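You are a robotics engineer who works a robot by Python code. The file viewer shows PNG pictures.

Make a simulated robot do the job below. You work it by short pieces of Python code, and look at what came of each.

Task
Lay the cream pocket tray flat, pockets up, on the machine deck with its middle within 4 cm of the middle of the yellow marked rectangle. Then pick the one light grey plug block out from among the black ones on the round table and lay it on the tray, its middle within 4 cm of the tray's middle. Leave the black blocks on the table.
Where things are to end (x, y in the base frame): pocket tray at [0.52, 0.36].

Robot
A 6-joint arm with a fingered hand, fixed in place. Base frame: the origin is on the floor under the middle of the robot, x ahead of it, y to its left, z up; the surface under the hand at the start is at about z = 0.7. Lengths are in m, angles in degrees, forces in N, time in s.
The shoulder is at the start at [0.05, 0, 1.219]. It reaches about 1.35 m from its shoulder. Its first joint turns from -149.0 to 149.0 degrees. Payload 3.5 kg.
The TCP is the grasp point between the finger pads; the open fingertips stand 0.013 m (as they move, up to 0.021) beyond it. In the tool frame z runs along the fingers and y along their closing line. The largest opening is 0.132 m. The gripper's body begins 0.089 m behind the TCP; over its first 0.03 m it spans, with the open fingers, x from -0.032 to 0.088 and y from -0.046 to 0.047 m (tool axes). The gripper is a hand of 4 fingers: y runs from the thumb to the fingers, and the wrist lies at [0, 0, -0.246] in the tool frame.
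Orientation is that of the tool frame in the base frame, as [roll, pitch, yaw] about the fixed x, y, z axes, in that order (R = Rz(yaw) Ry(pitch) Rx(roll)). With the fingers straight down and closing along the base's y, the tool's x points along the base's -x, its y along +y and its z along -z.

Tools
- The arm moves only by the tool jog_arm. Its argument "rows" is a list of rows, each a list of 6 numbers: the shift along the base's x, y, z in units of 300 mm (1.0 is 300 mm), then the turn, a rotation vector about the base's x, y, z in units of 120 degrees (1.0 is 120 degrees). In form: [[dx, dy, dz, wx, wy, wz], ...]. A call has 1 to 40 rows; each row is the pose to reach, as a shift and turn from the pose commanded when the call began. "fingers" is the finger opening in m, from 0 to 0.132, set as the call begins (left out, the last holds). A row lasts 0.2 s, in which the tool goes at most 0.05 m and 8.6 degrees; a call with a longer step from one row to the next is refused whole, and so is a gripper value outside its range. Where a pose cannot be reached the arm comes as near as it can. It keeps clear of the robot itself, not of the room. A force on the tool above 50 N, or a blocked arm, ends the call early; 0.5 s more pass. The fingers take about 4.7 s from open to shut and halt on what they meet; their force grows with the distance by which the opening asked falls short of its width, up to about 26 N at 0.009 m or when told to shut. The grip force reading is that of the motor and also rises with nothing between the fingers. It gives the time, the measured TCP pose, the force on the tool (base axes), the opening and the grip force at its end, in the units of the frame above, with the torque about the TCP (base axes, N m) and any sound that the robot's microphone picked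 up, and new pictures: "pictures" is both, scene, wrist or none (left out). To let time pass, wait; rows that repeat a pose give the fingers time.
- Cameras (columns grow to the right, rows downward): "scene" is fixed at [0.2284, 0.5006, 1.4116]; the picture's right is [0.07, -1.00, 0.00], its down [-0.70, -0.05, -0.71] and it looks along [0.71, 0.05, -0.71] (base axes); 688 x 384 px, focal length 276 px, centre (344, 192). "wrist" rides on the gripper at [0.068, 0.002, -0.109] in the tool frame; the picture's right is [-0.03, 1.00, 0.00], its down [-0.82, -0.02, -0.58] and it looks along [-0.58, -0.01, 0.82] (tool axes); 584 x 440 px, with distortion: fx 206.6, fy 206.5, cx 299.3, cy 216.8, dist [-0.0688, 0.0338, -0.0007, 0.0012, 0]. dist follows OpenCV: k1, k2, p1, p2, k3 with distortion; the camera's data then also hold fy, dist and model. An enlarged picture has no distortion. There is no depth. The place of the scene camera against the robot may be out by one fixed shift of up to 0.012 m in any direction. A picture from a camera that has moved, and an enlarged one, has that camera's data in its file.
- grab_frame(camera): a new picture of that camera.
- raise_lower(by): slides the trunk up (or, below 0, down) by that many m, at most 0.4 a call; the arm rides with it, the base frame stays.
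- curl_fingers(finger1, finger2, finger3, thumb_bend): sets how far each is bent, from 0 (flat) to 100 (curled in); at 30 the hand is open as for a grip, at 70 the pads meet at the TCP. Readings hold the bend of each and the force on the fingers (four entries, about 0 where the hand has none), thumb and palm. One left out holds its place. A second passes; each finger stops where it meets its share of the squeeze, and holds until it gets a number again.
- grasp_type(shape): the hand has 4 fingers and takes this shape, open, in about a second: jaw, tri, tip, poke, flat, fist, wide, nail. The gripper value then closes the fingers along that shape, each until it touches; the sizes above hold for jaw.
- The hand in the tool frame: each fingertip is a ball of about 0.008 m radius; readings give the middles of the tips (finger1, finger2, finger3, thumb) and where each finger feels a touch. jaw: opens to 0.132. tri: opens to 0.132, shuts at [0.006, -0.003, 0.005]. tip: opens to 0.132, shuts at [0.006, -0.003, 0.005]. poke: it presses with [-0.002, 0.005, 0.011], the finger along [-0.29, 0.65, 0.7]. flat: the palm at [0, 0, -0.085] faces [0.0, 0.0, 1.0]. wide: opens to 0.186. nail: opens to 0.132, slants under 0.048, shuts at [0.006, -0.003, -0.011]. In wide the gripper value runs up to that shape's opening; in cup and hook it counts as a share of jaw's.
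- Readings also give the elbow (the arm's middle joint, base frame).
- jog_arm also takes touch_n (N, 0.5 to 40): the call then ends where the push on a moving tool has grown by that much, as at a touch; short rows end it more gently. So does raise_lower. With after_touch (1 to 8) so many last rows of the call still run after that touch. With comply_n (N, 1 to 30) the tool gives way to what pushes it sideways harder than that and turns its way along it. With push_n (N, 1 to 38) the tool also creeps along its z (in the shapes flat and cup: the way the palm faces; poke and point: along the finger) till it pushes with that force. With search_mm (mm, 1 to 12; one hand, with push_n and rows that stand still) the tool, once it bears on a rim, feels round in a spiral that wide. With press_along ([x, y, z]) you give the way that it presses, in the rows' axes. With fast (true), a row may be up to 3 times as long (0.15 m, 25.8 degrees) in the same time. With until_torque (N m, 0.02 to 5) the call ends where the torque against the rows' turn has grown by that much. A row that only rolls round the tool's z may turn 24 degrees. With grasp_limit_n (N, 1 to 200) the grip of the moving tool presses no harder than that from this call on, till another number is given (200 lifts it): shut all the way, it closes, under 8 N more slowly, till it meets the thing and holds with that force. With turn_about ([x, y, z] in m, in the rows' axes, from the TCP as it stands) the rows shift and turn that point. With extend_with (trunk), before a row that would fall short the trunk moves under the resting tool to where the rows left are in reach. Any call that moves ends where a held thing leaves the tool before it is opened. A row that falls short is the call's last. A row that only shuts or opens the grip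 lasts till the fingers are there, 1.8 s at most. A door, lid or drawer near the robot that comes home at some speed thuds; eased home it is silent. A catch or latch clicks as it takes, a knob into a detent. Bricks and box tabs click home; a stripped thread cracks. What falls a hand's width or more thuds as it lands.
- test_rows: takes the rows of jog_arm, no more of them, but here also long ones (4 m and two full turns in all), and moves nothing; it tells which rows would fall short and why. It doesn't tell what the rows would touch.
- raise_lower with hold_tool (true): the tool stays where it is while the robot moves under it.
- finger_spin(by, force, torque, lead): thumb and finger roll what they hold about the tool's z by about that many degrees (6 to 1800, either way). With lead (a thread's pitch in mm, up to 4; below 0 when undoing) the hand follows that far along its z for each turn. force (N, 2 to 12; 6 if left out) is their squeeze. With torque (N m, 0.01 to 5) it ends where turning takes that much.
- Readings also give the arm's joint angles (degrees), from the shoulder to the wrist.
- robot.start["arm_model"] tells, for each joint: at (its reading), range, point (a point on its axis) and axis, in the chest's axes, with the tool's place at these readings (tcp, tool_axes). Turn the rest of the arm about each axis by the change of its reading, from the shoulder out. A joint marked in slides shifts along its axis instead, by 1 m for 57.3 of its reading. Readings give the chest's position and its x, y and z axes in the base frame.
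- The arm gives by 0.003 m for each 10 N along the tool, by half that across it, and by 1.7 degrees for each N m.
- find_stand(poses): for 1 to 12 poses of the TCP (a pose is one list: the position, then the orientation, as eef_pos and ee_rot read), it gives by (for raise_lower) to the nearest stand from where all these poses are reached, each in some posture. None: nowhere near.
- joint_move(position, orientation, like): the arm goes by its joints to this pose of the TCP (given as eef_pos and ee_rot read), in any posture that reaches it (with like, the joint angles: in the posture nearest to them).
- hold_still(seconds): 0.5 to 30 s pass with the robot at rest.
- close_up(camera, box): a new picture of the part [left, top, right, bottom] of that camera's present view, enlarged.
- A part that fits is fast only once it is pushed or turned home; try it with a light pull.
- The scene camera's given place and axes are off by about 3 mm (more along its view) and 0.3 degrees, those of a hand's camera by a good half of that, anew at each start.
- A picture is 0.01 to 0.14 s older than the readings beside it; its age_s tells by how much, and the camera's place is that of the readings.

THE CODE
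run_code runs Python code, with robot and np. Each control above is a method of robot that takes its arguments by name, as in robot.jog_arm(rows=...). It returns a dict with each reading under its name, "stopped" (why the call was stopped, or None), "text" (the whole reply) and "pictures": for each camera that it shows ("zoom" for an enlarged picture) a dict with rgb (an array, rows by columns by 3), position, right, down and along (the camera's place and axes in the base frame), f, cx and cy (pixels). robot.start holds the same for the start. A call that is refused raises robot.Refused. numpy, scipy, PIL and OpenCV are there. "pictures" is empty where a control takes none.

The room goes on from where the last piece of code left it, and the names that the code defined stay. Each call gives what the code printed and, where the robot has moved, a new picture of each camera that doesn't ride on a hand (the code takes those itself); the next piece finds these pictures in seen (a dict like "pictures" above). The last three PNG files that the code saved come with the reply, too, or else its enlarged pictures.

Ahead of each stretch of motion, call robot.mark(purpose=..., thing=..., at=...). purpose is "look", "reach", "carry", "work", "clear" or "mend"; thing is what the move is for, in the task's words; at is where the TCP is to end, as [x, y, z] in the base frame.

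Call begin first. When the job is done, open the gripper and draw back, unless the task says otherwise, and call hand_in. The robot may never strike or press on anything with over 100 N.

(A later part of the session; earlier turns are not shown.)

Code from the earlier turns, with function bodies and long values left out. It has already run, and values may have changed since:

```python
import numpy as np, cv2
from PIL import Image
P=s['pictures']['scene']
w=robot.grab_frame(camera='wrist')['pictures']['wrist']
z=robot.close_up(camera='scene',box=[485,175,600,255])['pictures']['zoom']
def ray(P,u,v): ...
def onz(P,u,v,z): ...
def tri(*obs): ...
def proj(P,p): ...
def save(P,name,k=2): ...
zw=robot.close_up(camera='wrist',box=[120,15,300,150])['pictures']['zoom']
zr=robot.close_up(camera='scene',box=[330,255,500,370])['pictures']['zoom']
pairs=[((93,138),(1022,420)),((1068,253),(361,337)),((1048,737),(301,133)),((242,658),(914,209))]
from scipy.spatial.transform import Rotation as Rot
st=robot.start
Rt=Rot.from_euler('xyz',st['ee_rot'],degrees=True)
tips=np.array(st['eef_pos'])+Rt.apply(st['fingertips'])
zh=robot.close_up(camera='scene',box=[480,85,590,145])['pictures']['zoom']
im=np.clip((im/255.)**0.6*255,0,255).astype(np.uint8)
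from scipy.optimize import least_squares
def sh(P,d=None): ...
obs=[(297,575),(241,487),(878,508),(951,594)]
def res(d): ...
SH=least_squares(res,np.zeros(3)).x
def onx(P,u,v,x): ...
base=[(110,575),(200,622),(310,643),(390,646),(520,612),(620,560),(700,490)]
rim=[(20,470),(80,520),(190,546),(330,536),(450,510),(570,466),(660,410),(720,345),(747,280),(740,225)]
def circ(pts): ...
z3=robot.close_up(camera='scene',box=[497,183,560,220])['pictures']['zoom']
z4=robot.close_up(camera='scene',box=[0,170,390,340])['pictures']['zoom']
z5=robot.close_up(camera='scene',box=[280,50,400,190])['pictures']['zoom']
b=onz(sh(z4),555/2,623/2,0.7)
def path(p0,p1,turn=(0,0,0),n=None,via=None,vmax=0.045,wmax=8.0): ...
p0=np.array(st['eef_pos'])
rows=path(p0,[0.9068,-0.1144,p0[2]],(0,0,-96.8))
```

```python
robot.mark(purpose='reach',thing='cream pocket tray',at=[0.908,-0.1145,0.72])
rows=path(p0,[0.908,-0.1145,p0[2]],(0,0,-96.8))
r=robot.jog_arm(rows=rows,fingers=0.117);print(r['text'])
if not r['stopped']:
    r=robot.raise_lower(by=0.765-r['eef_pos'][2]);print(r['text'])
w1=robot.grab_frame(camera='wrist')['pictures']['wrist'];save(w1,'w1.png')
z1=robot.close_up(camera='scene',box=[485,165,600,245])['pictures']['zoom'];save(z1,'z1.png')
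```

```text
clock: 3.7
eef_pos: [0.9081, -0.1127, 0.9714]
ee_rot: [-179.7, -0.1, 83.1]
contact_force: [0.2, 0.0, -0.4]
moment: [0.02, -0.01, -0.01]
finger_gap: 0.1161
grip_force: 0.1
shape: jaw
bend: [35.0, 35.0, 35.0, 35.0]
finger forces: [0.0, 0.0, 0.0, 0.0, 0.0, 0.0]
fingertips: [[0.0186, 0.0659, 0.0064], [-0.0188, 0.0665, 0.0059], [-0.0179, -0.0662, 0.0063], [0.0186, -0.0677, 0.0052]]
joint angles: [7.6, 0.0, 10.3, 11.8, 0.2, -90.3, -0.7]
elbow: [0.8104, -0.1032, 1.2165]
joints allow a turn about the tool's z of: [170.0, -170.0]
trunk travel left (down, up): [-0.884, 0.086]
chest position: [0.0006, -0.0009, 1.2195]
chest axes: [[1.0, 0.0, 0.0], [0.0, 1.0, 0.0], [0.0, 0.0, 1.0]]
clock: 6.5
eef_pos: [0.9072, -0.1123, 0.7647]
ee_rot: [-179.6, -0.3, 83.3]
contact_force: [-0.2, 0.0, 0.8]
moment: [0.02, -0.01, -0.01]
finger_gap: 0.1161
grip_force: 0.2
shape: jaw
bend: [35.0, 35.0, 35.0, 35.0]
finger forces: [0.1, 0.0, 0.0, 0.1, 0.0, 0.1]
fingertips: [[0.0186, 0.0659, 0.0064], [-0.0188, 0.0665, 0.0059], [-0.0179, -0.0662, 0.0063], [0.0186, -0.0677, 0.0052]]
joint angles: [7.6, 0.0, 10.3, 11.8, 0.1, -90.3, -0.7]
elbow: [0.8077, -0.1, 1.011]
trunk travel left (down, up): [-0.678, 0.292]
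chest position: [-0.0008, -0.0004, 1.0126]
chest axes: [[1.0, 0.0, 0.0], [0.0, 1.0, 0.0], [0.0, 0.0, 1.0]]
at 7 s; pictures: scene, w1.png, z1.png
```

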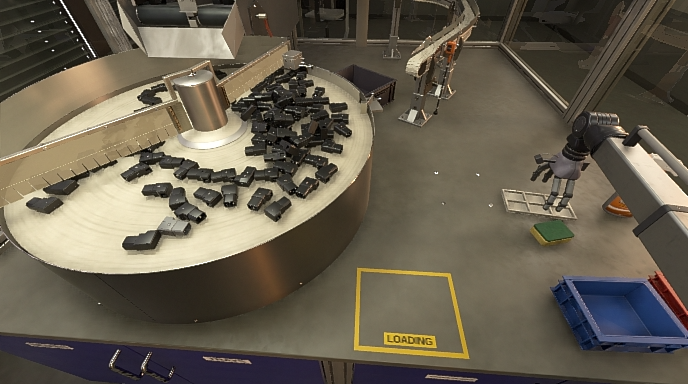

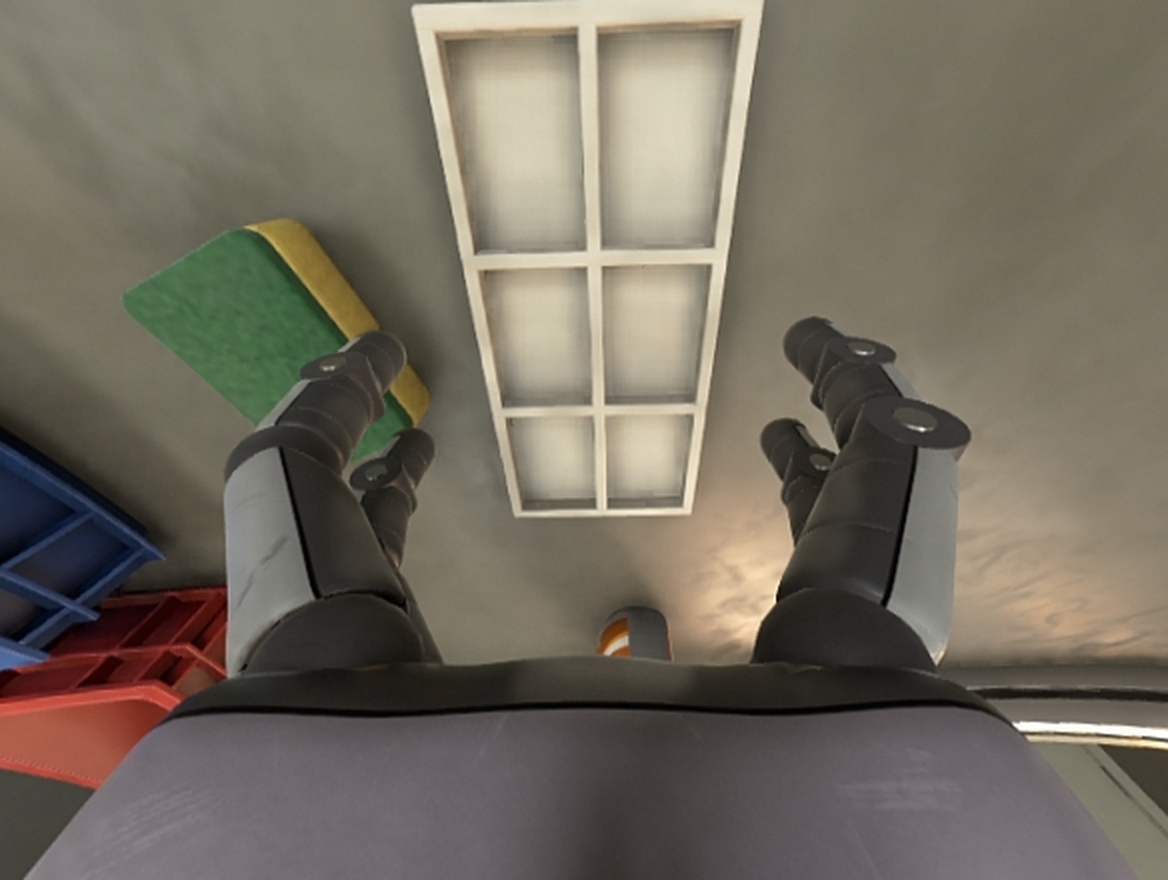

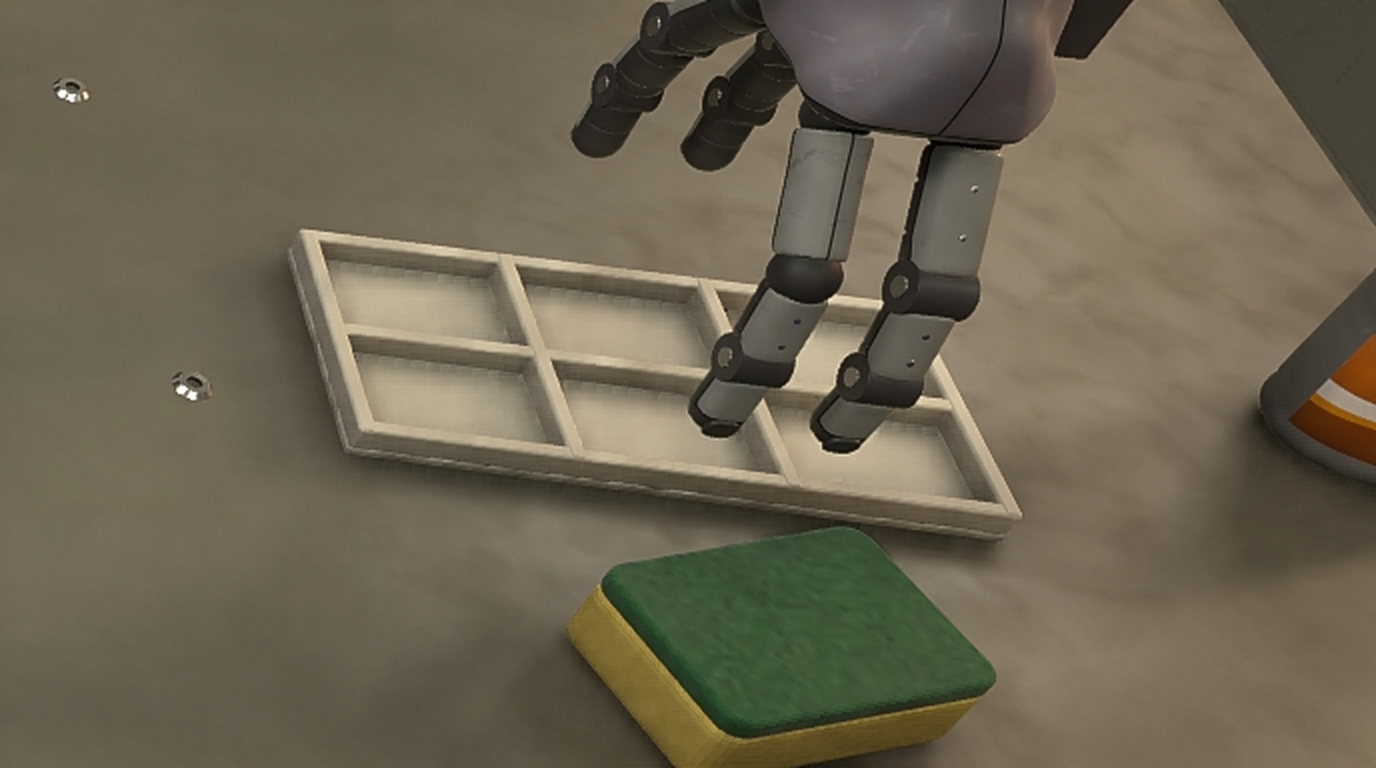

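```python
def tool(r,p): return Rot.from_euler('xyz',r['ee_rot'],degrees=True).inv().apply(np.array(p)-r['eef_pos'])
for a,b in [((93,138),(514,517)),((1068,253),(412,5)),((242,658),(691,514)),((477,456),(599,410)),((766,486),(594,258))]:
    p,e=tri((zw,a[0]/2,a[1]/2),(w1,b[0]/2,b[1]/2));print(p,e,tool(r,p),tool(r,onz(w1,b[0]/2,b[1]/2,0.7135)))
for u,v,h in [(430,400,0.703),(410,425,0.728),(293,220,0.703),(250,228,0.728)]:
    print(tool(r,onz(w1,u/2,v/2,h)))
```

```text
[ 0.8433 -0.2126  0.7117] [0.001017955946171452, 0.0010179559461714208] [-0.1074 -0.0514  0.0528] [-0.1047 -0.0516  0.051 ]
[ 0.869  -0.0042  0.7167] [8.99068747090909e-05, 8.990687470908208e-05] [ 0.1027 -0.0503  0.0489] [ 0.1034 -0.0512  0.0521]
[ 0.9451 -0.2288  0.7068] [0.0007045900290600089, 0.0007045900290598517] [-0.1116  0.0516  0.057 ] [-0.1046  0.049   0.0503]
[ 0.9021 -0.1514  0.706 ] [0.001294768907914933, 0.0012947689079152354] [-0.0397 -0.0001  0.0585] [-0.0342 -0.0012  0.051 ]
[ 0.9101 -0.0752  0.7333] [0.0004568296050217611, 0.00045682960502162586] [ 0.0371 -0.0012  0.0316] [ 0.0332 -0.0013  0.0514]
[-0.0328 -0.0848  0.0621]
[-0.0308 -0.085   0.0371]
[ 0.0495 -0.1184  0.0628]
[ 0.0503 -0.1171  0.0378]
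at 7 s; pictures: none, as the robot has not moved
```

```python
r=robot.raise_lower(by=0.7175-r['eef_pos'][2],touch_n=4);print(r['text'])
if not r['stopped']:
    r=robot.jog_arm(rows=[[0]*6],fingers=0.085,grasp_limit_n=14,pictures='wrist');print(r['text'])
    save(r['pictures']['wrist'],'w1.png')
z1=robot.close_up(camera='scene',box=[485,165,600,245])['pictures']['zoom'];save(z1,'z1.png')
```

```text
clock: 10.0
eef_pos: [0.9083, -0.1137, 0.7192]
ee_rot: [-179.6, -0.3, 83.3]
contact_force: [0.0, -0.2, -1.0]
moment: [-0.01, -0.03, 0.02]
finger_gap: 0.1161
grip_force: 0.1
shape: jaw
bend: [35.0, 35.0, 35.0, 35.0]
finger forces: [0.0, 0.0, 0.0, 0.0, 0.1, 0.0]
fingertips: [[0.0186, 0.0659, 0.0064], [-0.0188, 0.0665, 0.0059], [-0.0179, -0.0662, 0.0063], [0.0186, -0.0677, 0.0052]]
joint angles: [7.6, 0.0, 10.3, 11.8, 0.2, -90.3, -0.8]
elbow: [0.8078, -0.1028, 0.9645]
trunk travel left (down, up): [-0.63, 0.34]
chest position: [0.0009, 0.0007, 0.9655]
chest axes: [[1.0, 0.0, 0.0], [0.0, 1.0, 0.0], [0.0, 0.0, 1.0]]
clock: 11.1
eef_pos: [0.9084, -0.1137, 0.7193]
ee_rot: [-179.6, -0.3, 83.3]
contact_force: [0.2, -0.6, 1.1]
mean force: [0.18, 0.16, 0.3]
moment: [0.0, 0.06, 0.0]
finger_gap: 0.0995
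grip_force: 13.8
shape: jaw
bend: [41.0, 41.0, 40.0, 41.0]
finger forces: [10.7, 10.8, 11.9, 0.0, 8.6, 0.0]
fingertips: [[0.0182, 0.0559, 0.006], [-0.0176, 0.0555, 0.006], [-0.0182, -0.0573, 0.0057], [0.0176, -0.0578, 0.0065]]
touch: [[0.0176, 0.0504, 0.0057], [-0.0182, 0.0502, 0.0061], [-0.0177, -0.0522, 0.006], [0.0179, -0.0526, 0.0055]]
joint angles: [7.6, 0.0, 10.3, 11.8, 0.2, -90.3, -0.8]
elbow: [0.8071, -0.1021, 0.9669]
joints allow a turn about the tool's z of: [170.0, -170.0]
trunk travel left (down, up): [-0.63, 0.34]
chest position: [0.0009, 0.0007, 0.9655]
chest axes: [[1.0, 0.0, 0.0], [0.0, 1.0, 0.0], [0.0, 0.0, 1.0]]
at 11 s; pictures: scene, w1.png, z1.png
```

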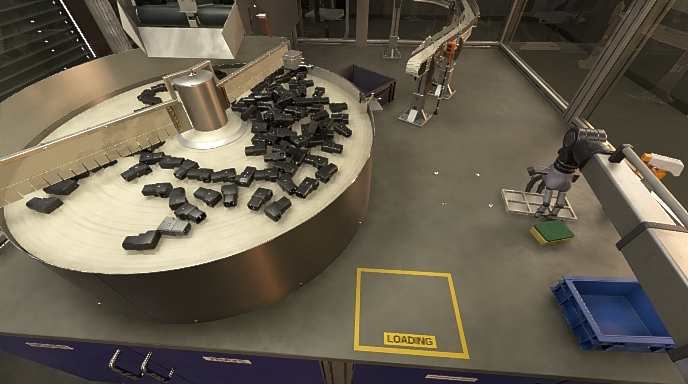

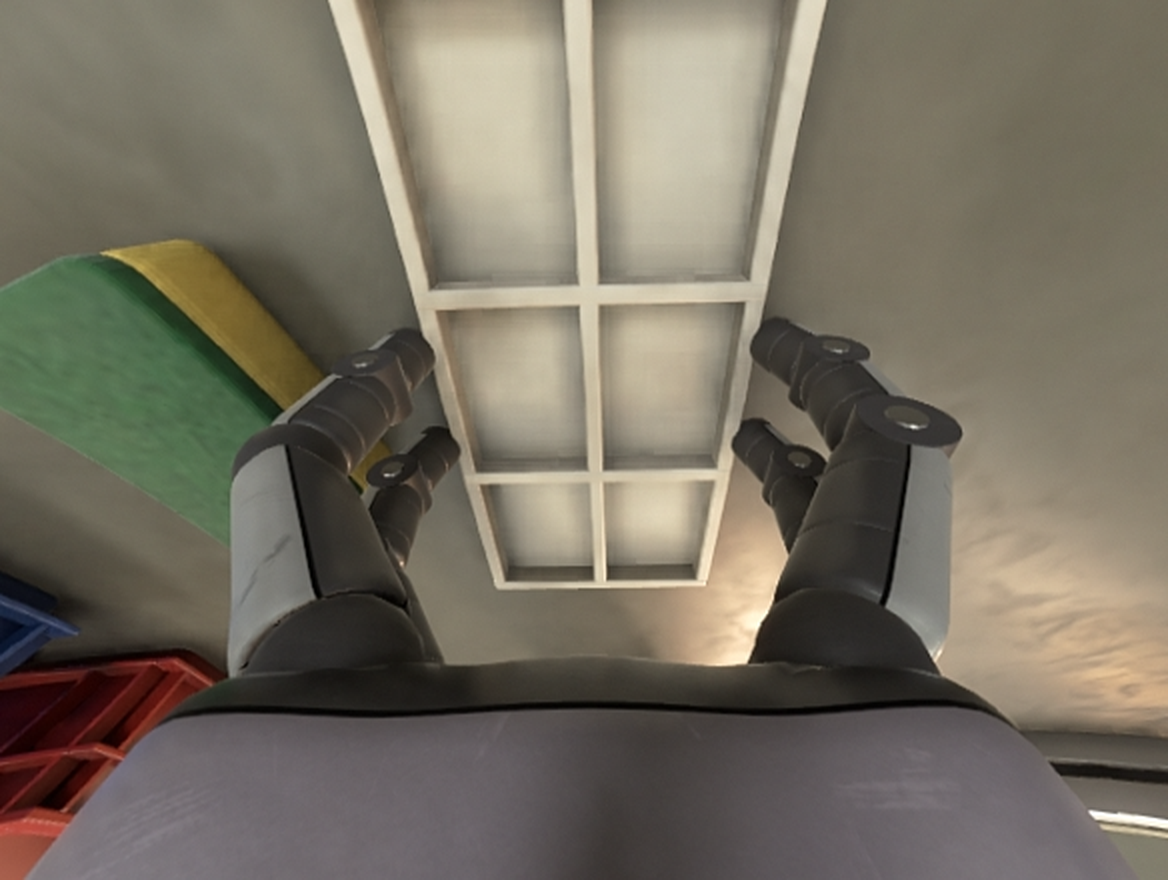

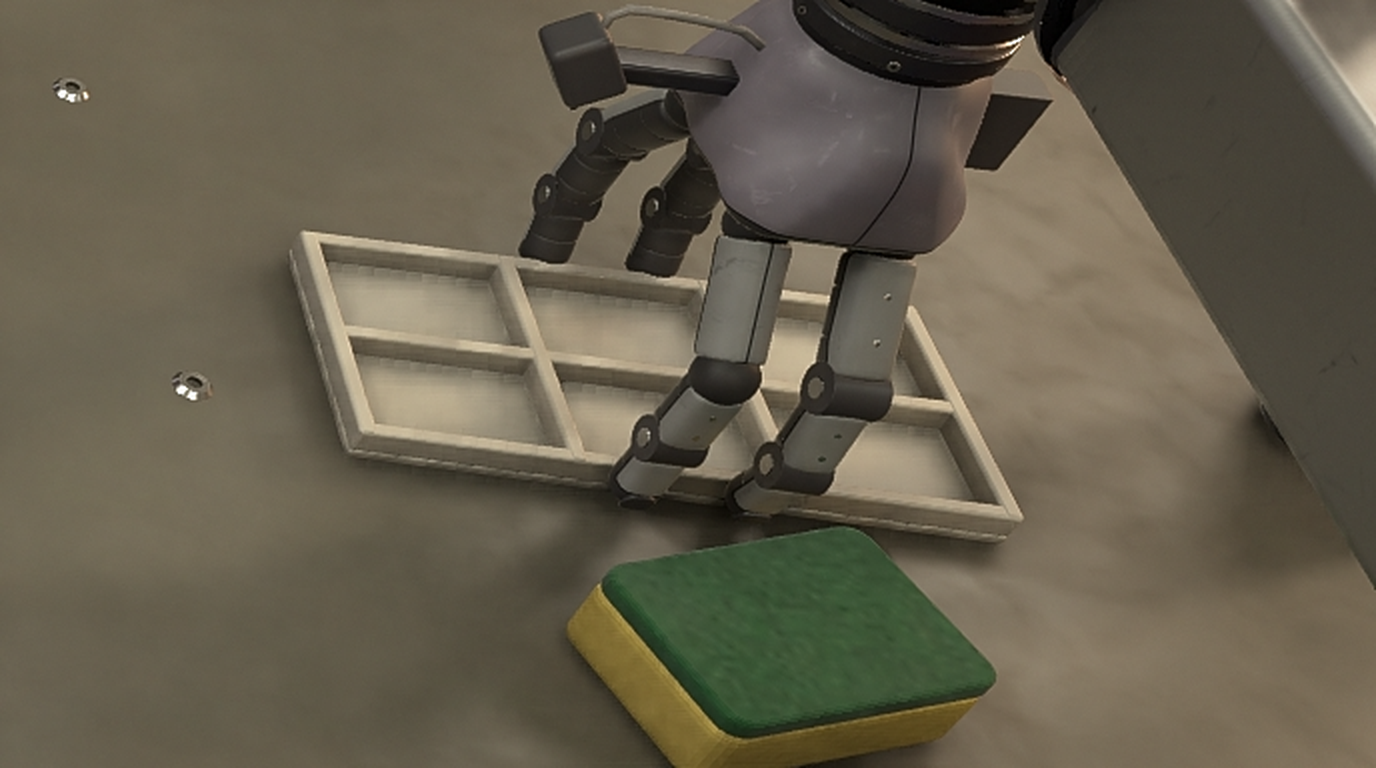

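```python
w2=r['pictures']['wrist']
for h in (0.711,0.713,0.715,0.717):
    a=onz(w2,417/2,298/2,h);b=onz(w2,768/2,290/2,h);c=onz(w2,496/2,589/2,h);d=onz(w2,706/2,586/2,h)
    a1=onz(w1,463/2,262/2,h);b1=onz(w1,728/2,255/2,h);c1=onz(w1,514/2,517/2,h);d1=onz(w1,691/2,514/2,h)
    print(h,np.linalg.norm(a-b).round(4),np.linalg.norm(a1-b1).round(4),np.linalg.norm(c-d).round(4),np.linalg.norm(c1-d1).round(4),c,c1)
z3=robot.close_up(camera='scene',box=[525,190,575,220])['pictures']['zoom']
im=cv2.resize(z3['rgb'],None,fx=2,fy=2,interpolation=cv2.INTER_CUBIC);Image.fromarray(np.clip((im/255.)**0.6*255,0,255).astype(np.uint8)).save('z3.png')
z4w=robot.close_up(camera='wrist',box=[170,130,290,250])['pictures']['zoom'];save(z4w,'z4.png')
```

```text
0.711 0.1006 0.102 0.1013 0.1021 [ 0.8419 -0.2119  0.711 ] [ 0.8423 -0.2125  0.711 ]
0.713 0.0989 0.1008 0.0995 0.1009 [ 0.8431 -0.2091  0.713 ] [ 0.8432 -0.2105  0.713 ]
0.715 0.0972 0.0995 0.0978 0.0996 [ 0.8444 -0.2063  0.715 ] [ 0.8441 -0.2085  0.715 ]
0.717 0.0955 0.0983 0.0961 0.0984 [ 0.8457 -0.2034  0.717 ] [ 0.845  -0.2065  0.717 ]
at 11 s; pictures: z3.png, z4.png
```

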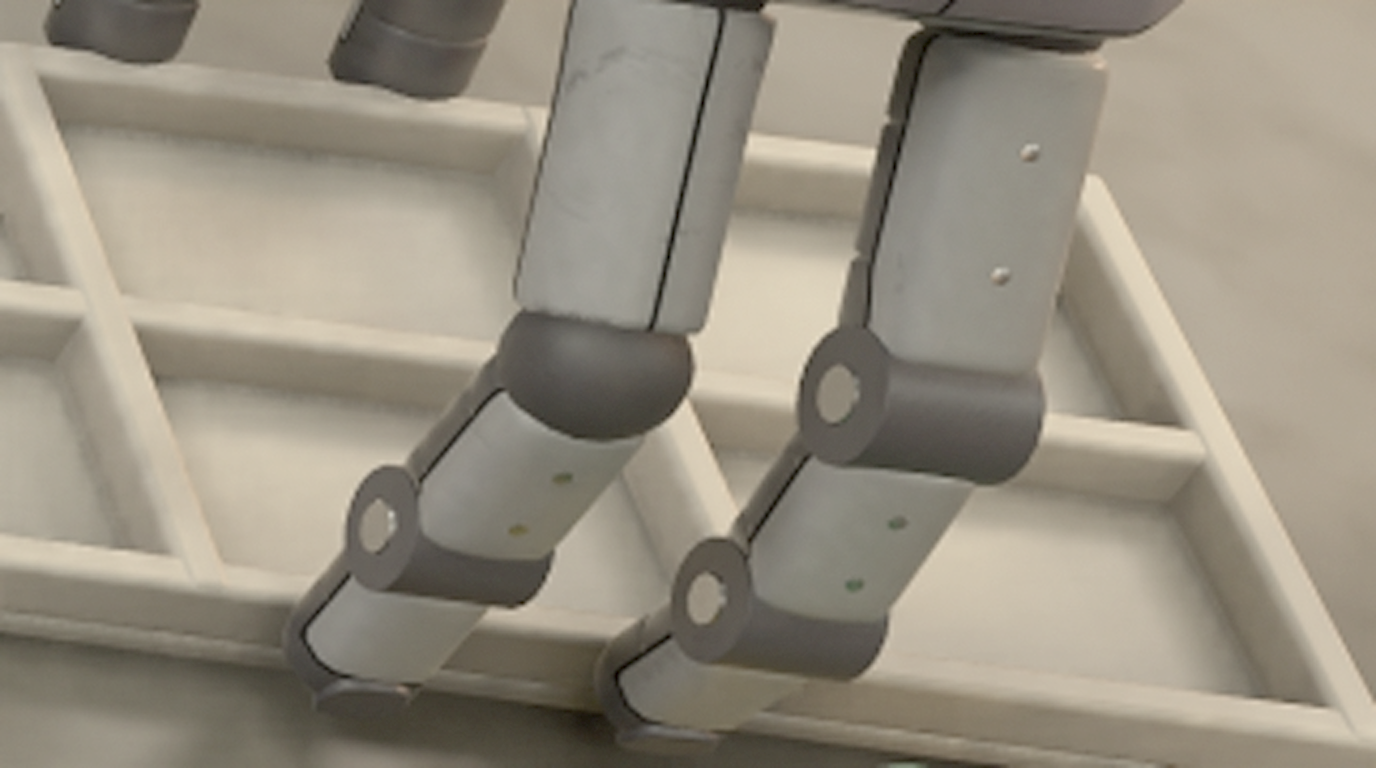

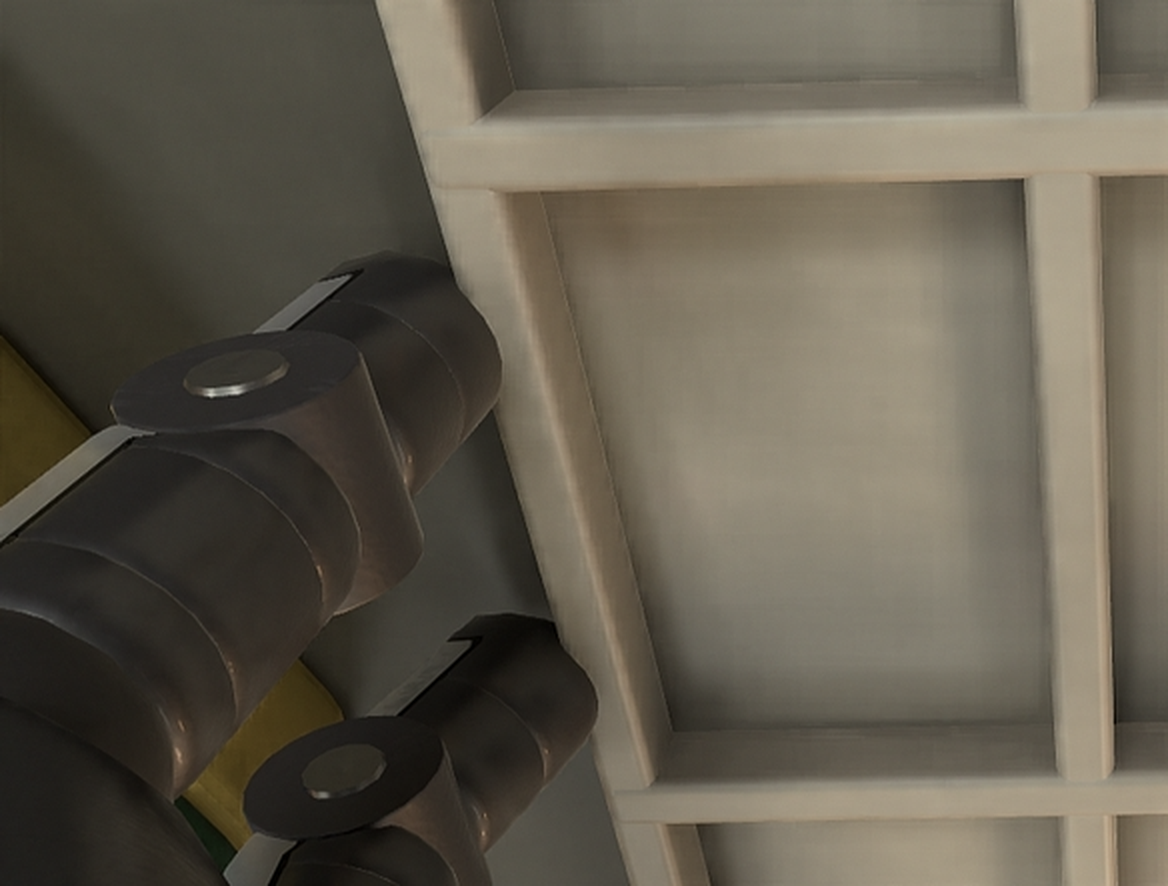

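```python
robot.mark(purpose='carry',thing='cream pocket tray',at=[0.521,0.359,0.719])
r=robot.raise_lower(by=0.055);print(r['text'])
w3=robot.grab_frame(camera='wrist')['pictures']['wrist'];save(w3,'w1.png')
```

```text
clock: 12.3
eef_pos: [0.9084, -0.1135, 0.7739]
ee_rot: [-179.6, -0.3, 83.3]
contact_force: [0.8, 0.1, -1.1]
moment: [-0.02, 0.01, 0.0]
finger_gap: 0.099
grip_force: 14.3
shape: jaw
bend: [41.0, 41.0, 40.0, 42.0]
finger forces: [10.6, 10.5, 12.2, 0.0, 8.8, 0.1]
fingertips: [[0.0182, 0.0559, 0.006], [-0.0174, 0.0551, 0.0056], [-0.0182, -0.0573, 0.0057], [0.0176, -0.0578, 0.0065]]
touch: [[0.0182, 0.0501, 0.0064], [-0.0183, 0.05, 0.0064], [-0.0181, -0.0518, 0.0064], [0.0184, -0.0521, 0.0067]]
joint angles: [7.6, 0.0, 10.3, 11.8, 0.1, -90.3, -0.8]
elbow: [0.8063, -0.1023, 1.0202]
trunk travel left (down, up): [-0.685, 0.285]
chest position: [0.001, -0.0006, 1.021]
chest axes: [[1.0, 0.0, -0.0001], [0.0, 1.0, 0.0], [0.0001, 0.0, 1.0]]
at 12 s; pictures: scene, w1.png
```

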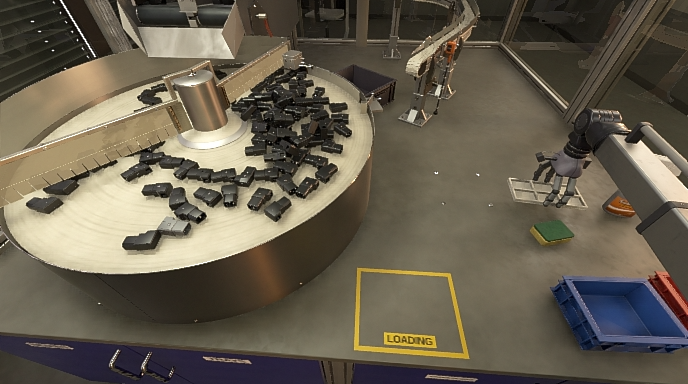

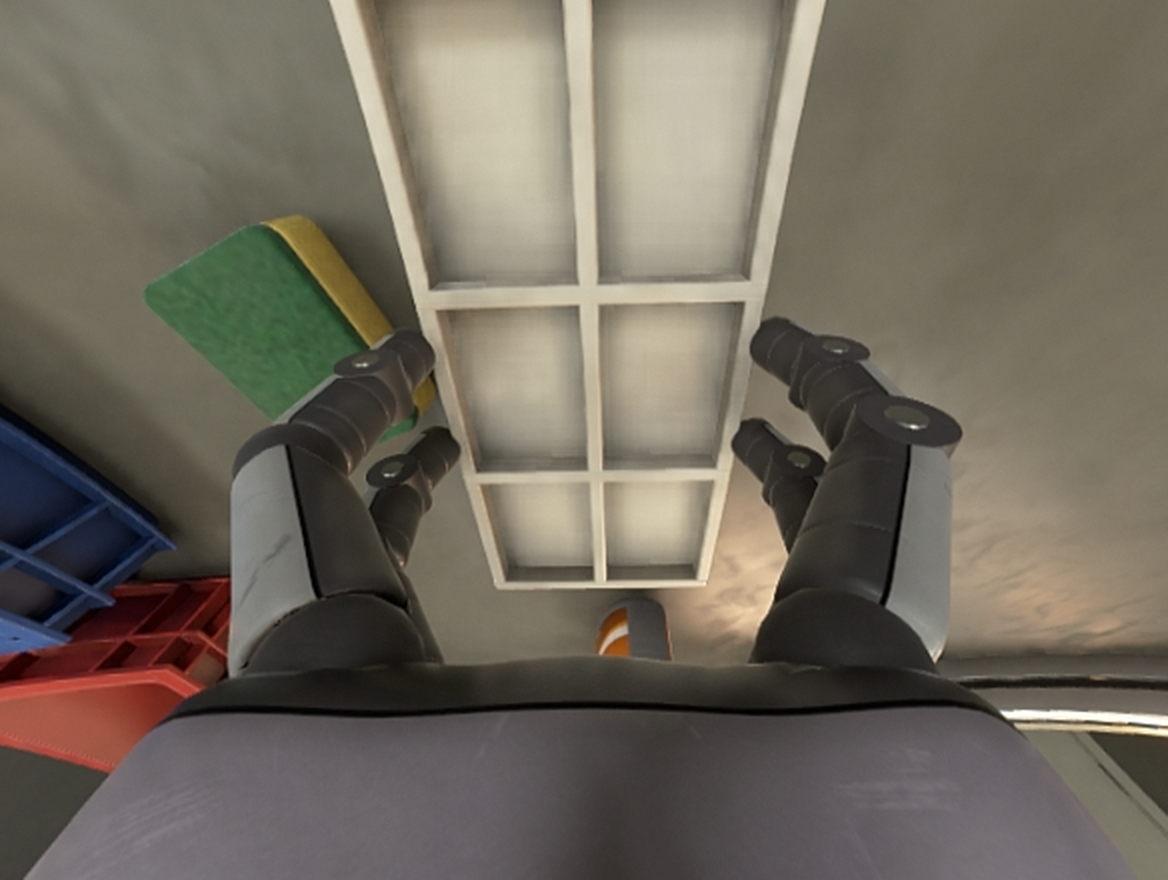

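```python
p=np.array(r['eef_pos'])
rows=path([0.908,-0.1145,p[2]],[0.521,0.3595,p[2]],(0,0,6.8),vmax=0.038)
t=robot.test_rows(rows=rows)['text'];print(len(rows),t)
if t.startswith('every'):
    r=robot.jog_arm(rows=rows,pictures='wrist');print(r['text']);save(r['pictures']['wrist'],'w1.png')
    if not r['stopped'] and r['finger_gap']>0.095:
        r=robot.raise_lower(by=0.7175-r['eef_pos'][2],touch_n=3);print(r['text'])
zr2=robot.close_up(camera='scene',box=[330,255,500,370])['pictures']['zoom'];save(zr2,'zr.png')
```

```text
20 every row is in reach
fingertips at the last pose, as now bent (base frame): [[0.577, 0.379, 0.768], [0.576, 0.343, 0.768], [0.464, 0.342, 0.768], [0.464, 0.378, 0.768]]
clock: 13.2
eef_pos: [0.8781, -0.0782, 0.7746]
ee_rot: [-179.9, -0.1, 83.7]
contact_force: [0.2, 0.2, 0.4]
moment: [0.02, -0.02, -0.01]
finger_gap: 0.081
grip_force: 0.1
shape: jaw
bend: [45.0, 45.0, 45.0, 45.0]
finger forces: [0.1, 0.1, 0.0, 0.1, 0.1, 0.0]
fingertips: [[0.0177, 0.0487, 0.0049], [-0.0184, 0.0486, 0.0051], [-0.0183, -0.049, 0.0051], [0.0177, -0.0504, 0.005]]
joint angles: [5.4, 0.0, 9.4, 10.8, 0.1, -90.2, 0.9]
elbow: [0.778, -0.0721, 1.022]
joints allow a turn about the tool's z of: [170.0, -170.0]
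trunk travel left (down, up): [-0.686, 0.284]
chest position: [0.0008, -0.0006, 1.0209]
chest axes: [[1.0, -0.0001, 0.0001], [0.0001, 1.0, 0.0], [-0.0001, 0.0, 1.0]]
stopped in row 3: the held thing left the tool; the commanded pose is now the measured one
at 13 s; pictures: scene, w1.png, zr.png
```

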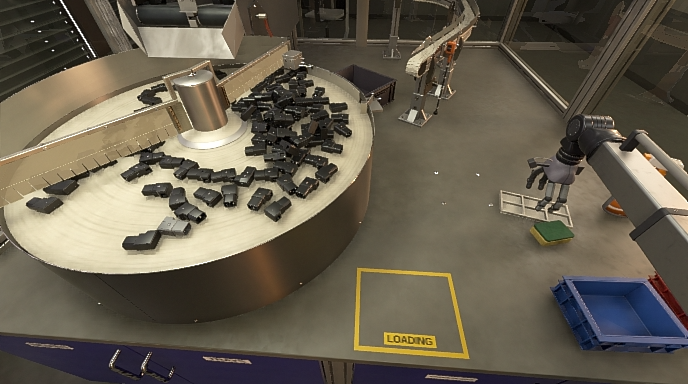

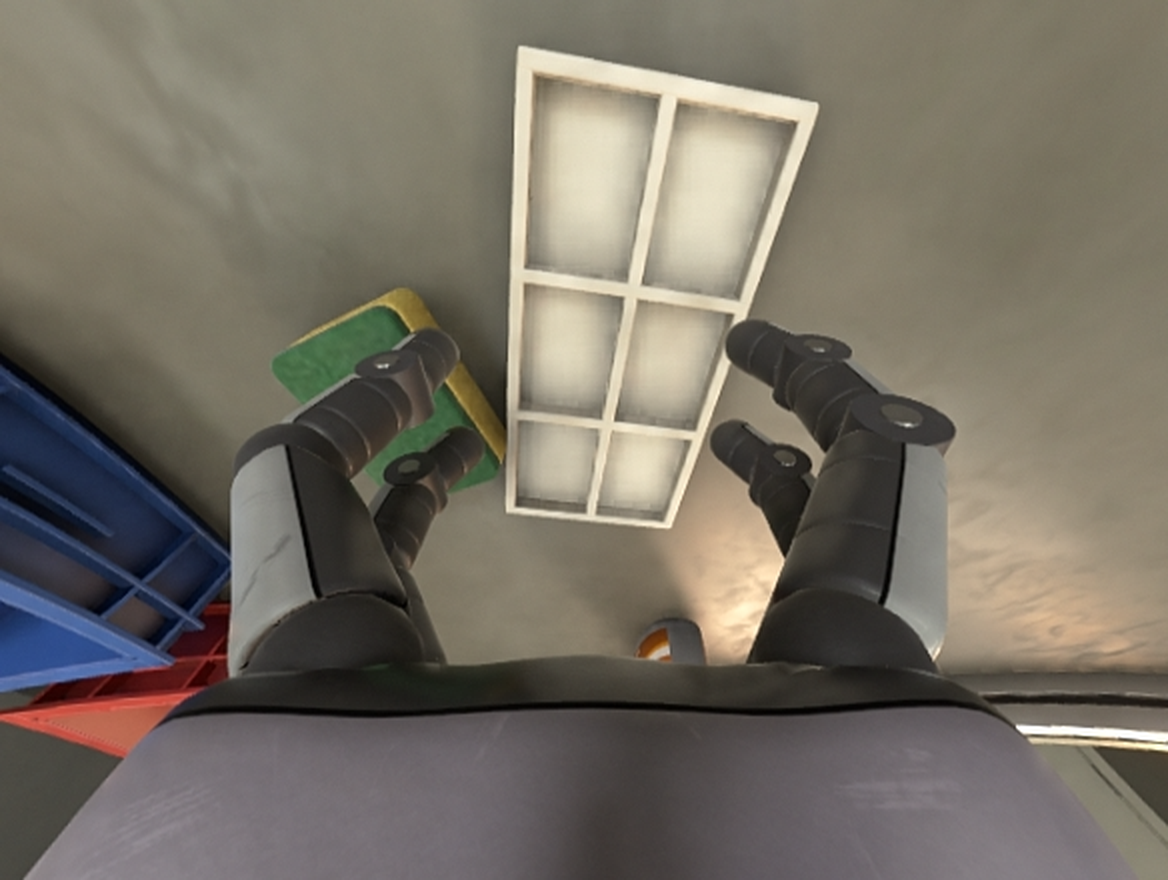

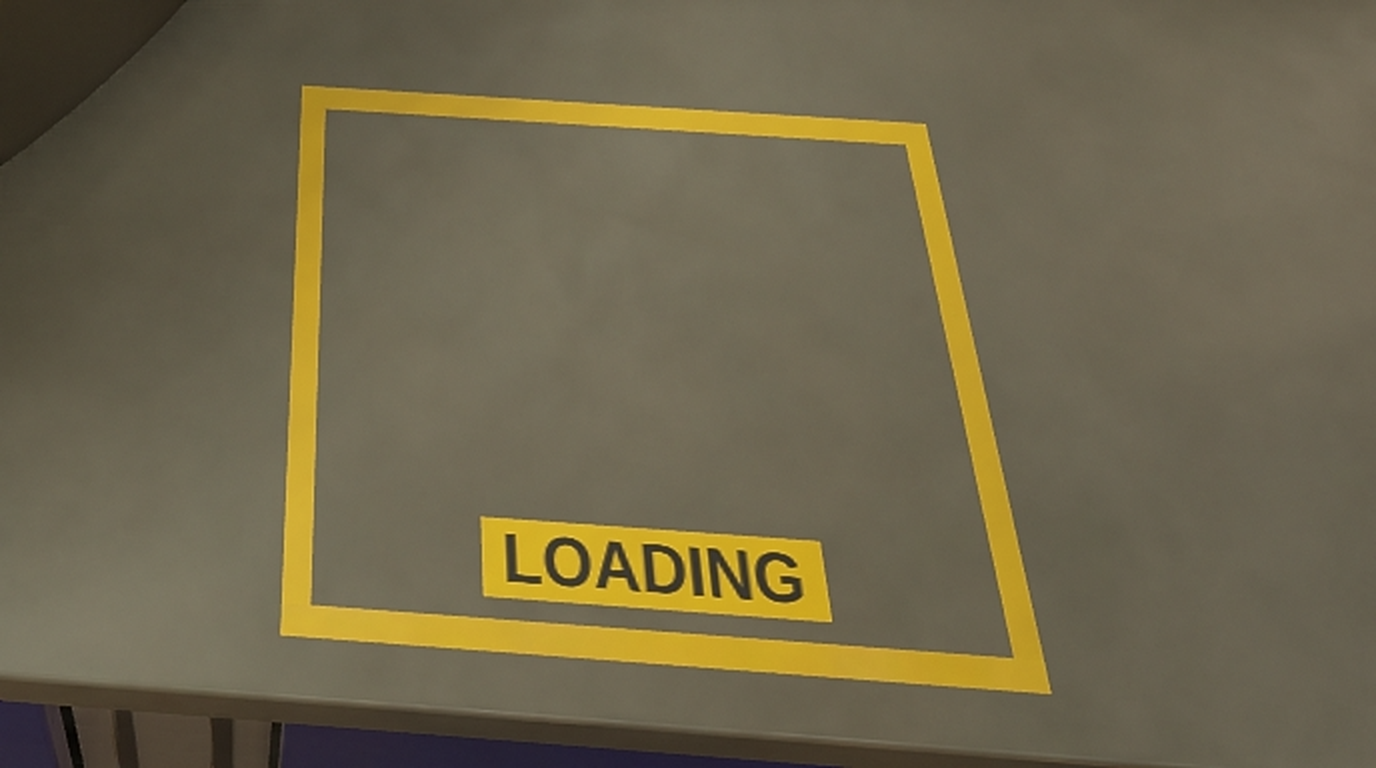

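```python
w4=r['pictures']['wrist']
z6=robot.close_up(camera='scene',box=[485,175,600,255])['pictures']['zoom'];save(z6,'z1.png')
z7=robot.close_up(camera='wrist',box=[170,120,370,280])['pictures']['zoom'];save(z7,'z4.png')
for h in (0.711,0.7125,0.714):
    D=np.array([onz(w4,u/2,v/2,h) for u,v in [(506,513),(519,45),(819,103),(669,528)]])
    print(h,D,D.mean(0),[round(np.linalg.norm(D[i]-D[(i+1)%4]),4) for i in range(4)],np.degrees(np.arctan2(*(D[1]-D[0]+D[2]-D[3])[[1,0]])))
for u,v,h in [(507,440,0.703),(499,468,0.728),(408,290,0.703),(390,307,0.728)]:
    print(onz(w4,u/2,v/2,h))
```

```text
0.711 [[ 0.806  -0.1847  0.711 ]
 [ 0.865   0.0204  0.711 ]
 [ 0.9625 -0.0075  0.711 ]
 [ 0.9037 -0.2112  0.711 ]] [ 0.8843 -0.0958  0.711 ] [np.float64(0.2135), np.float64(0.1013), np.float64(0.2121), np.float64(0.1011)] 73.93293947982146
0.7125 [[ 0.8067 -0.1833  0.7125]
 [ 0.8652  0.0202  0.7125]
 [ 0.9618 -0.0075  0.7125]
 [ 0.9035 -0.2095  0.7125]] [ 0.8843 -0.095   0.7125] [np.float64(0.2117), np.float64(0.1005), np.float64(0.2103), np.float64(0.1003)] 73.93293947982146
0.714 [[ 0.8074 -0.1818  0.714 ]
 [ 0.8654  0.0199  0.714 ]
 [ 0.9612 -0.0075  0.714 ]
 [ 0.9034 -0.2078  0.714 ]] [ 0.8843 -0.0943  0.714 ] [np.float64(0.2098), np.float64(0.0996), np.float64(0.2084), np.float64(0.0994)] 73.93293947982147
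[ 0.8183 -0.1368  0.703 ]
[ 0.819  -0.1361  0.728 ]
[ 0.7955 -0.0504  0.703 ]
[ 0.7982 -0.0502  0.728 ]
at 13 s; pictures: z1.png, z4.png
```

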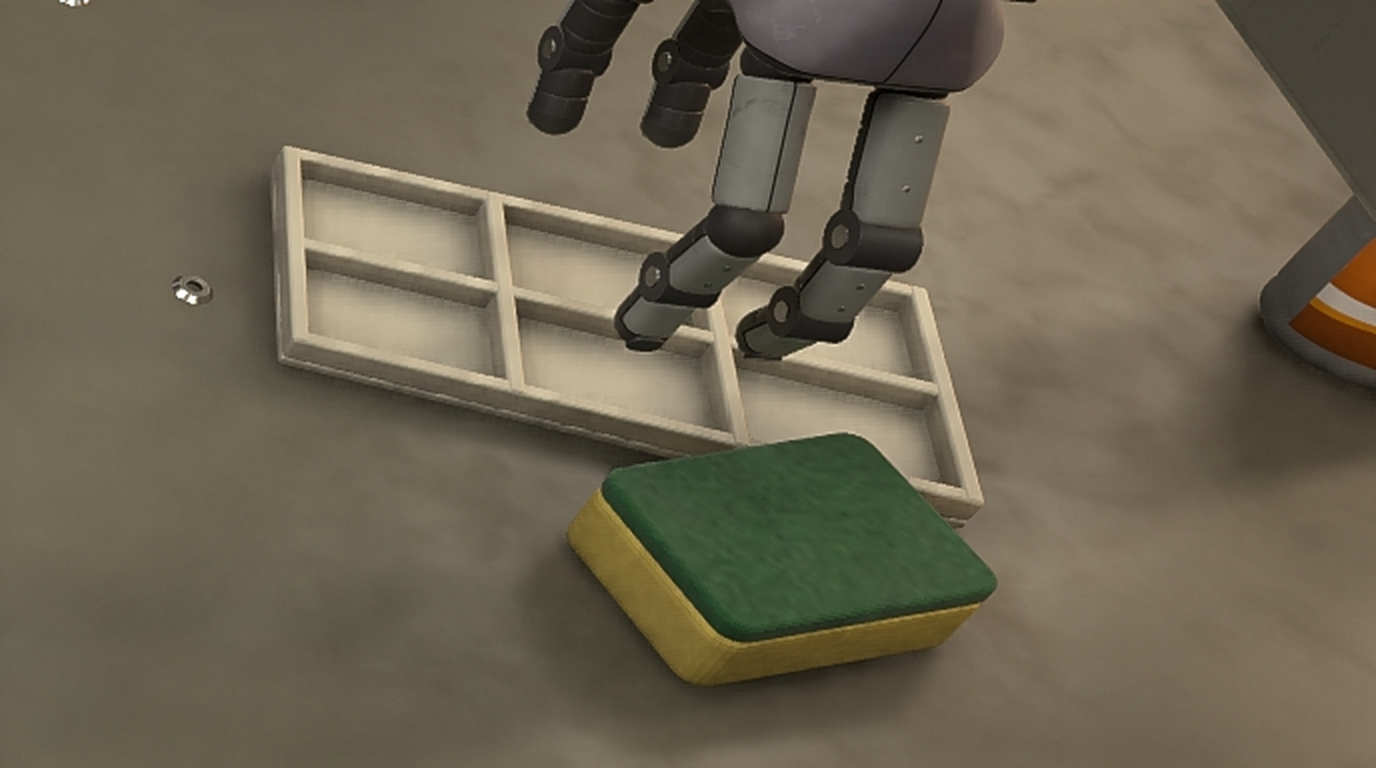

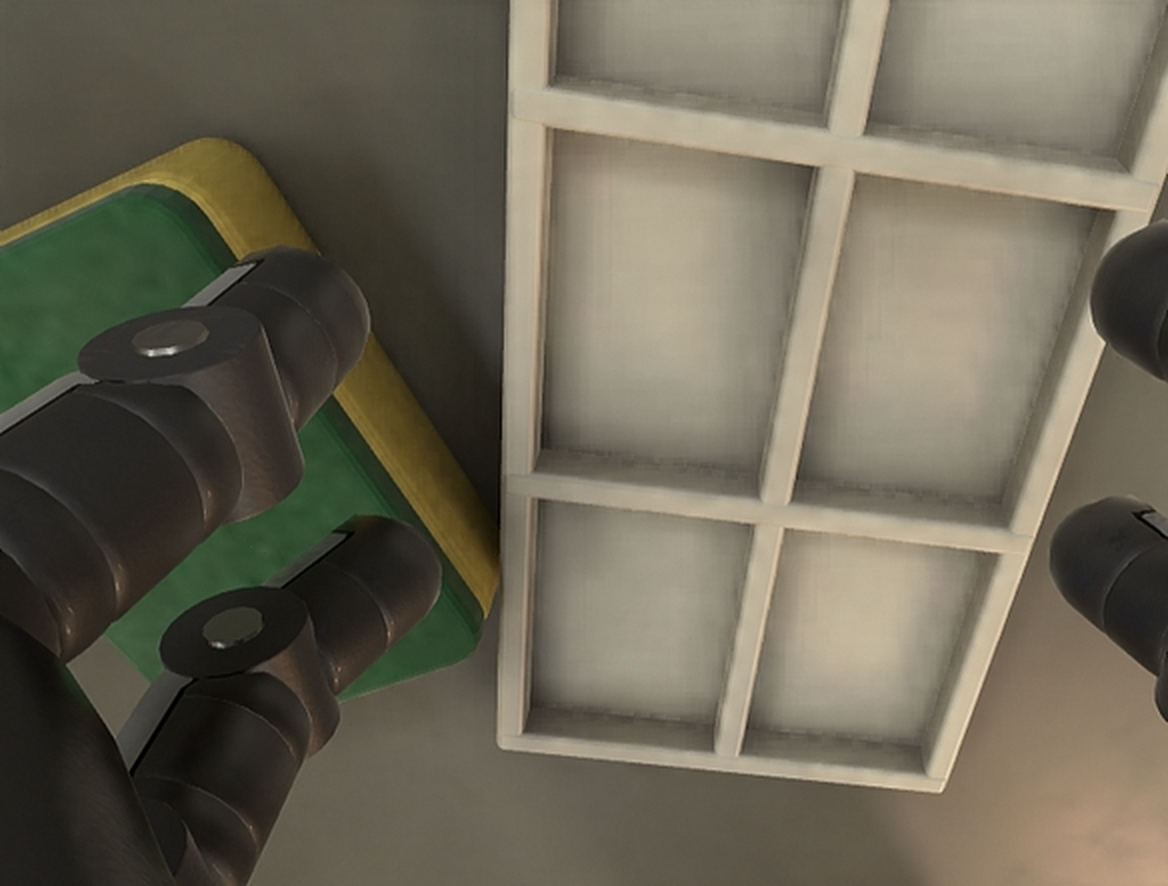

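```python
c=np.array([0.8843,-0.095]);a=np.radians(73.9);u=np.array([np.cos(a),np.sin(a)]);v=np.array([u[1],-u[0]])
for px in [(258,165,0.701),(495,535,0.701),(215,215,0.725),(482,615,0.725)]:
    q=onz(z7,px[0]/2,px[1]/2,px[2])[:2]-c;print(q@u,q@v)
g=c+0.021*u+0.001*v
robot.mark(purpose='mend',thing='cream pocket tray',at=[g[0],g[1],0.714])
p=np.array(r['eef_pos'])
rows=path(p,[g[0],g[1],p[2]],(0,0,73.9-r['ee_rot'][2]),n=6)
r=robot.jog_arm(rows=rows,fingers=0.115,pictures='wrist');print(r['text']);w5=r['pictures']['wrist'];save(w5,'w1.png')
```

```text
0.01457654930076909 -0.0938404788907537
-0.05558891096589989 -0.053812979116168565
0.014778687960565228 -0.09154143803322527
-0.056811408113479143 -0.05173032882308513
clock: 14.8
eef_pos: [0.8898, -0.0751, 0.7737]
ee_rot: [-179.8, 0.0, 74.0]
contact_force: [0.1, -0.1, 0.0]
moment: [-0.01, -0.02, -0.01]
finger_gap: 0.1158
grip_force: 0.0
shape: jaw
bend: [35.0, 35.0, 35.0, 35.0]
finger forces: [0.0, 0.0, 0.0, 0.0, 0.0, 0.0]
fingertips: [[0.0178, 0.0664, 0.0047], [-0.0181, 0.0659, 0.0062], [-0.0171, -0.0668, 0.0046], [0.0181, -0.0651, 0.0054]]
joint angles: [5.1, 0.0, 9.7, 11.2, 0.1, -90.2, 11.0]
elbow: [0.7945, -0.0659, 1.0205]
joints allow a turn about the tool's z of: [160.0, -180.0]
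trunk travel left (down, up): [-0.686, 0.284]
chest position: [0.0009, -0.0006, 1.0208]
chest axes: [[1.0, 0.0, 0.0], [0.0, 1.0, 0.0], [0.0, 0.0, 1.0]]
at 15 s; pictures: scene, w1.png
```

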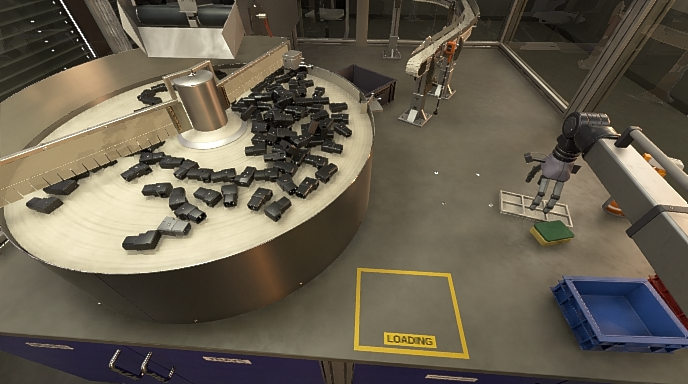

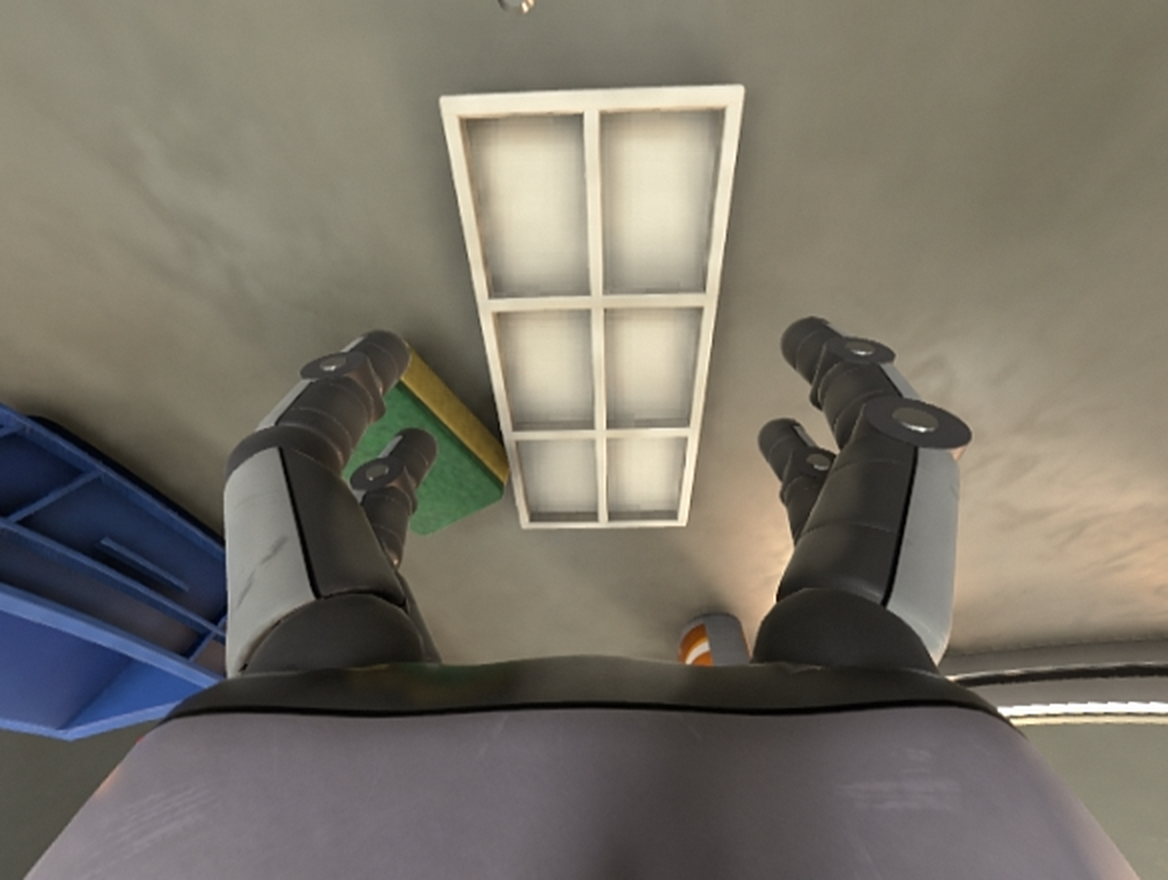

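```python
print([tool(r,onz(w5,a/2,b/2,0.712)) for a,b in [(440,96),(744,85),(685,526),(521,528)]])
r=robot.raise_lower(by=0.7115-r['eef_pos'][2],touch_n=2.5);print(r['text'])
w6=robot.grab_frame(camera='wrist')['pictures']['wrist'];save(w6,'w1.png')
z3=robot.close_up(camera='scene',box=[505,185,575,225])['pictures']['zoom'];save(z3,'z3.png')
```

```text
[array([ 0.0845, -0.052 ,  0.0619]), array([0.0844, 0.0485, 0.0615]), array([-0.1249,  0.0484,  0.0615]), array([-0.1244, -0.0525,  0.0619])]
clock: 19.4
eef_pos: [0.8892, -0.0754, 0.7122]
ee_rot: [-180.0, 0.0, 74.1]
contact_force: [-0.5, -0.2, 1.1]
moment: [-0.06, -0.11, 0.0]
finger_gap: 0.1158
grip_force: 0.1
shape: jaw
bend: [35.0, 35.0, 35.0, 35.0]
finger forces: [0.7, 0.9, 0.1, 0.0, 0.1, 0.1]
fingertips: [[0.0178, 0.0664, 0.0047], [-0.0183, 0.0657, 0.0044], [-0.0171, -0.0668, 0.0046], [0.0181, -0.0651, 0.0054]]
touch: [[0.0183, 0.0691, 0.0131], [-0.019, 0.07, 0.0125], -, -]
joint angles: [5.1, 0.0, 9.7, 11.1, 0.0, -90.0, 10.9]
elbow: [0.7898, -0.0663, 0.9598]
trunk travel left (down, up): [-0.625, 0.345]
chest position: [-0.0006, -0.0003, 0.9597]
chest axes: [[1.0, 0.0, 0.0001], [0.0, 1.0, 0.0], [-0.0001, 0.0, 1.0]]
stopped: the force on the tool changed by as much as was asked; the commanded pose is now the measured one
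at 19 s; pictures: scene, w1.png, z3.png
```

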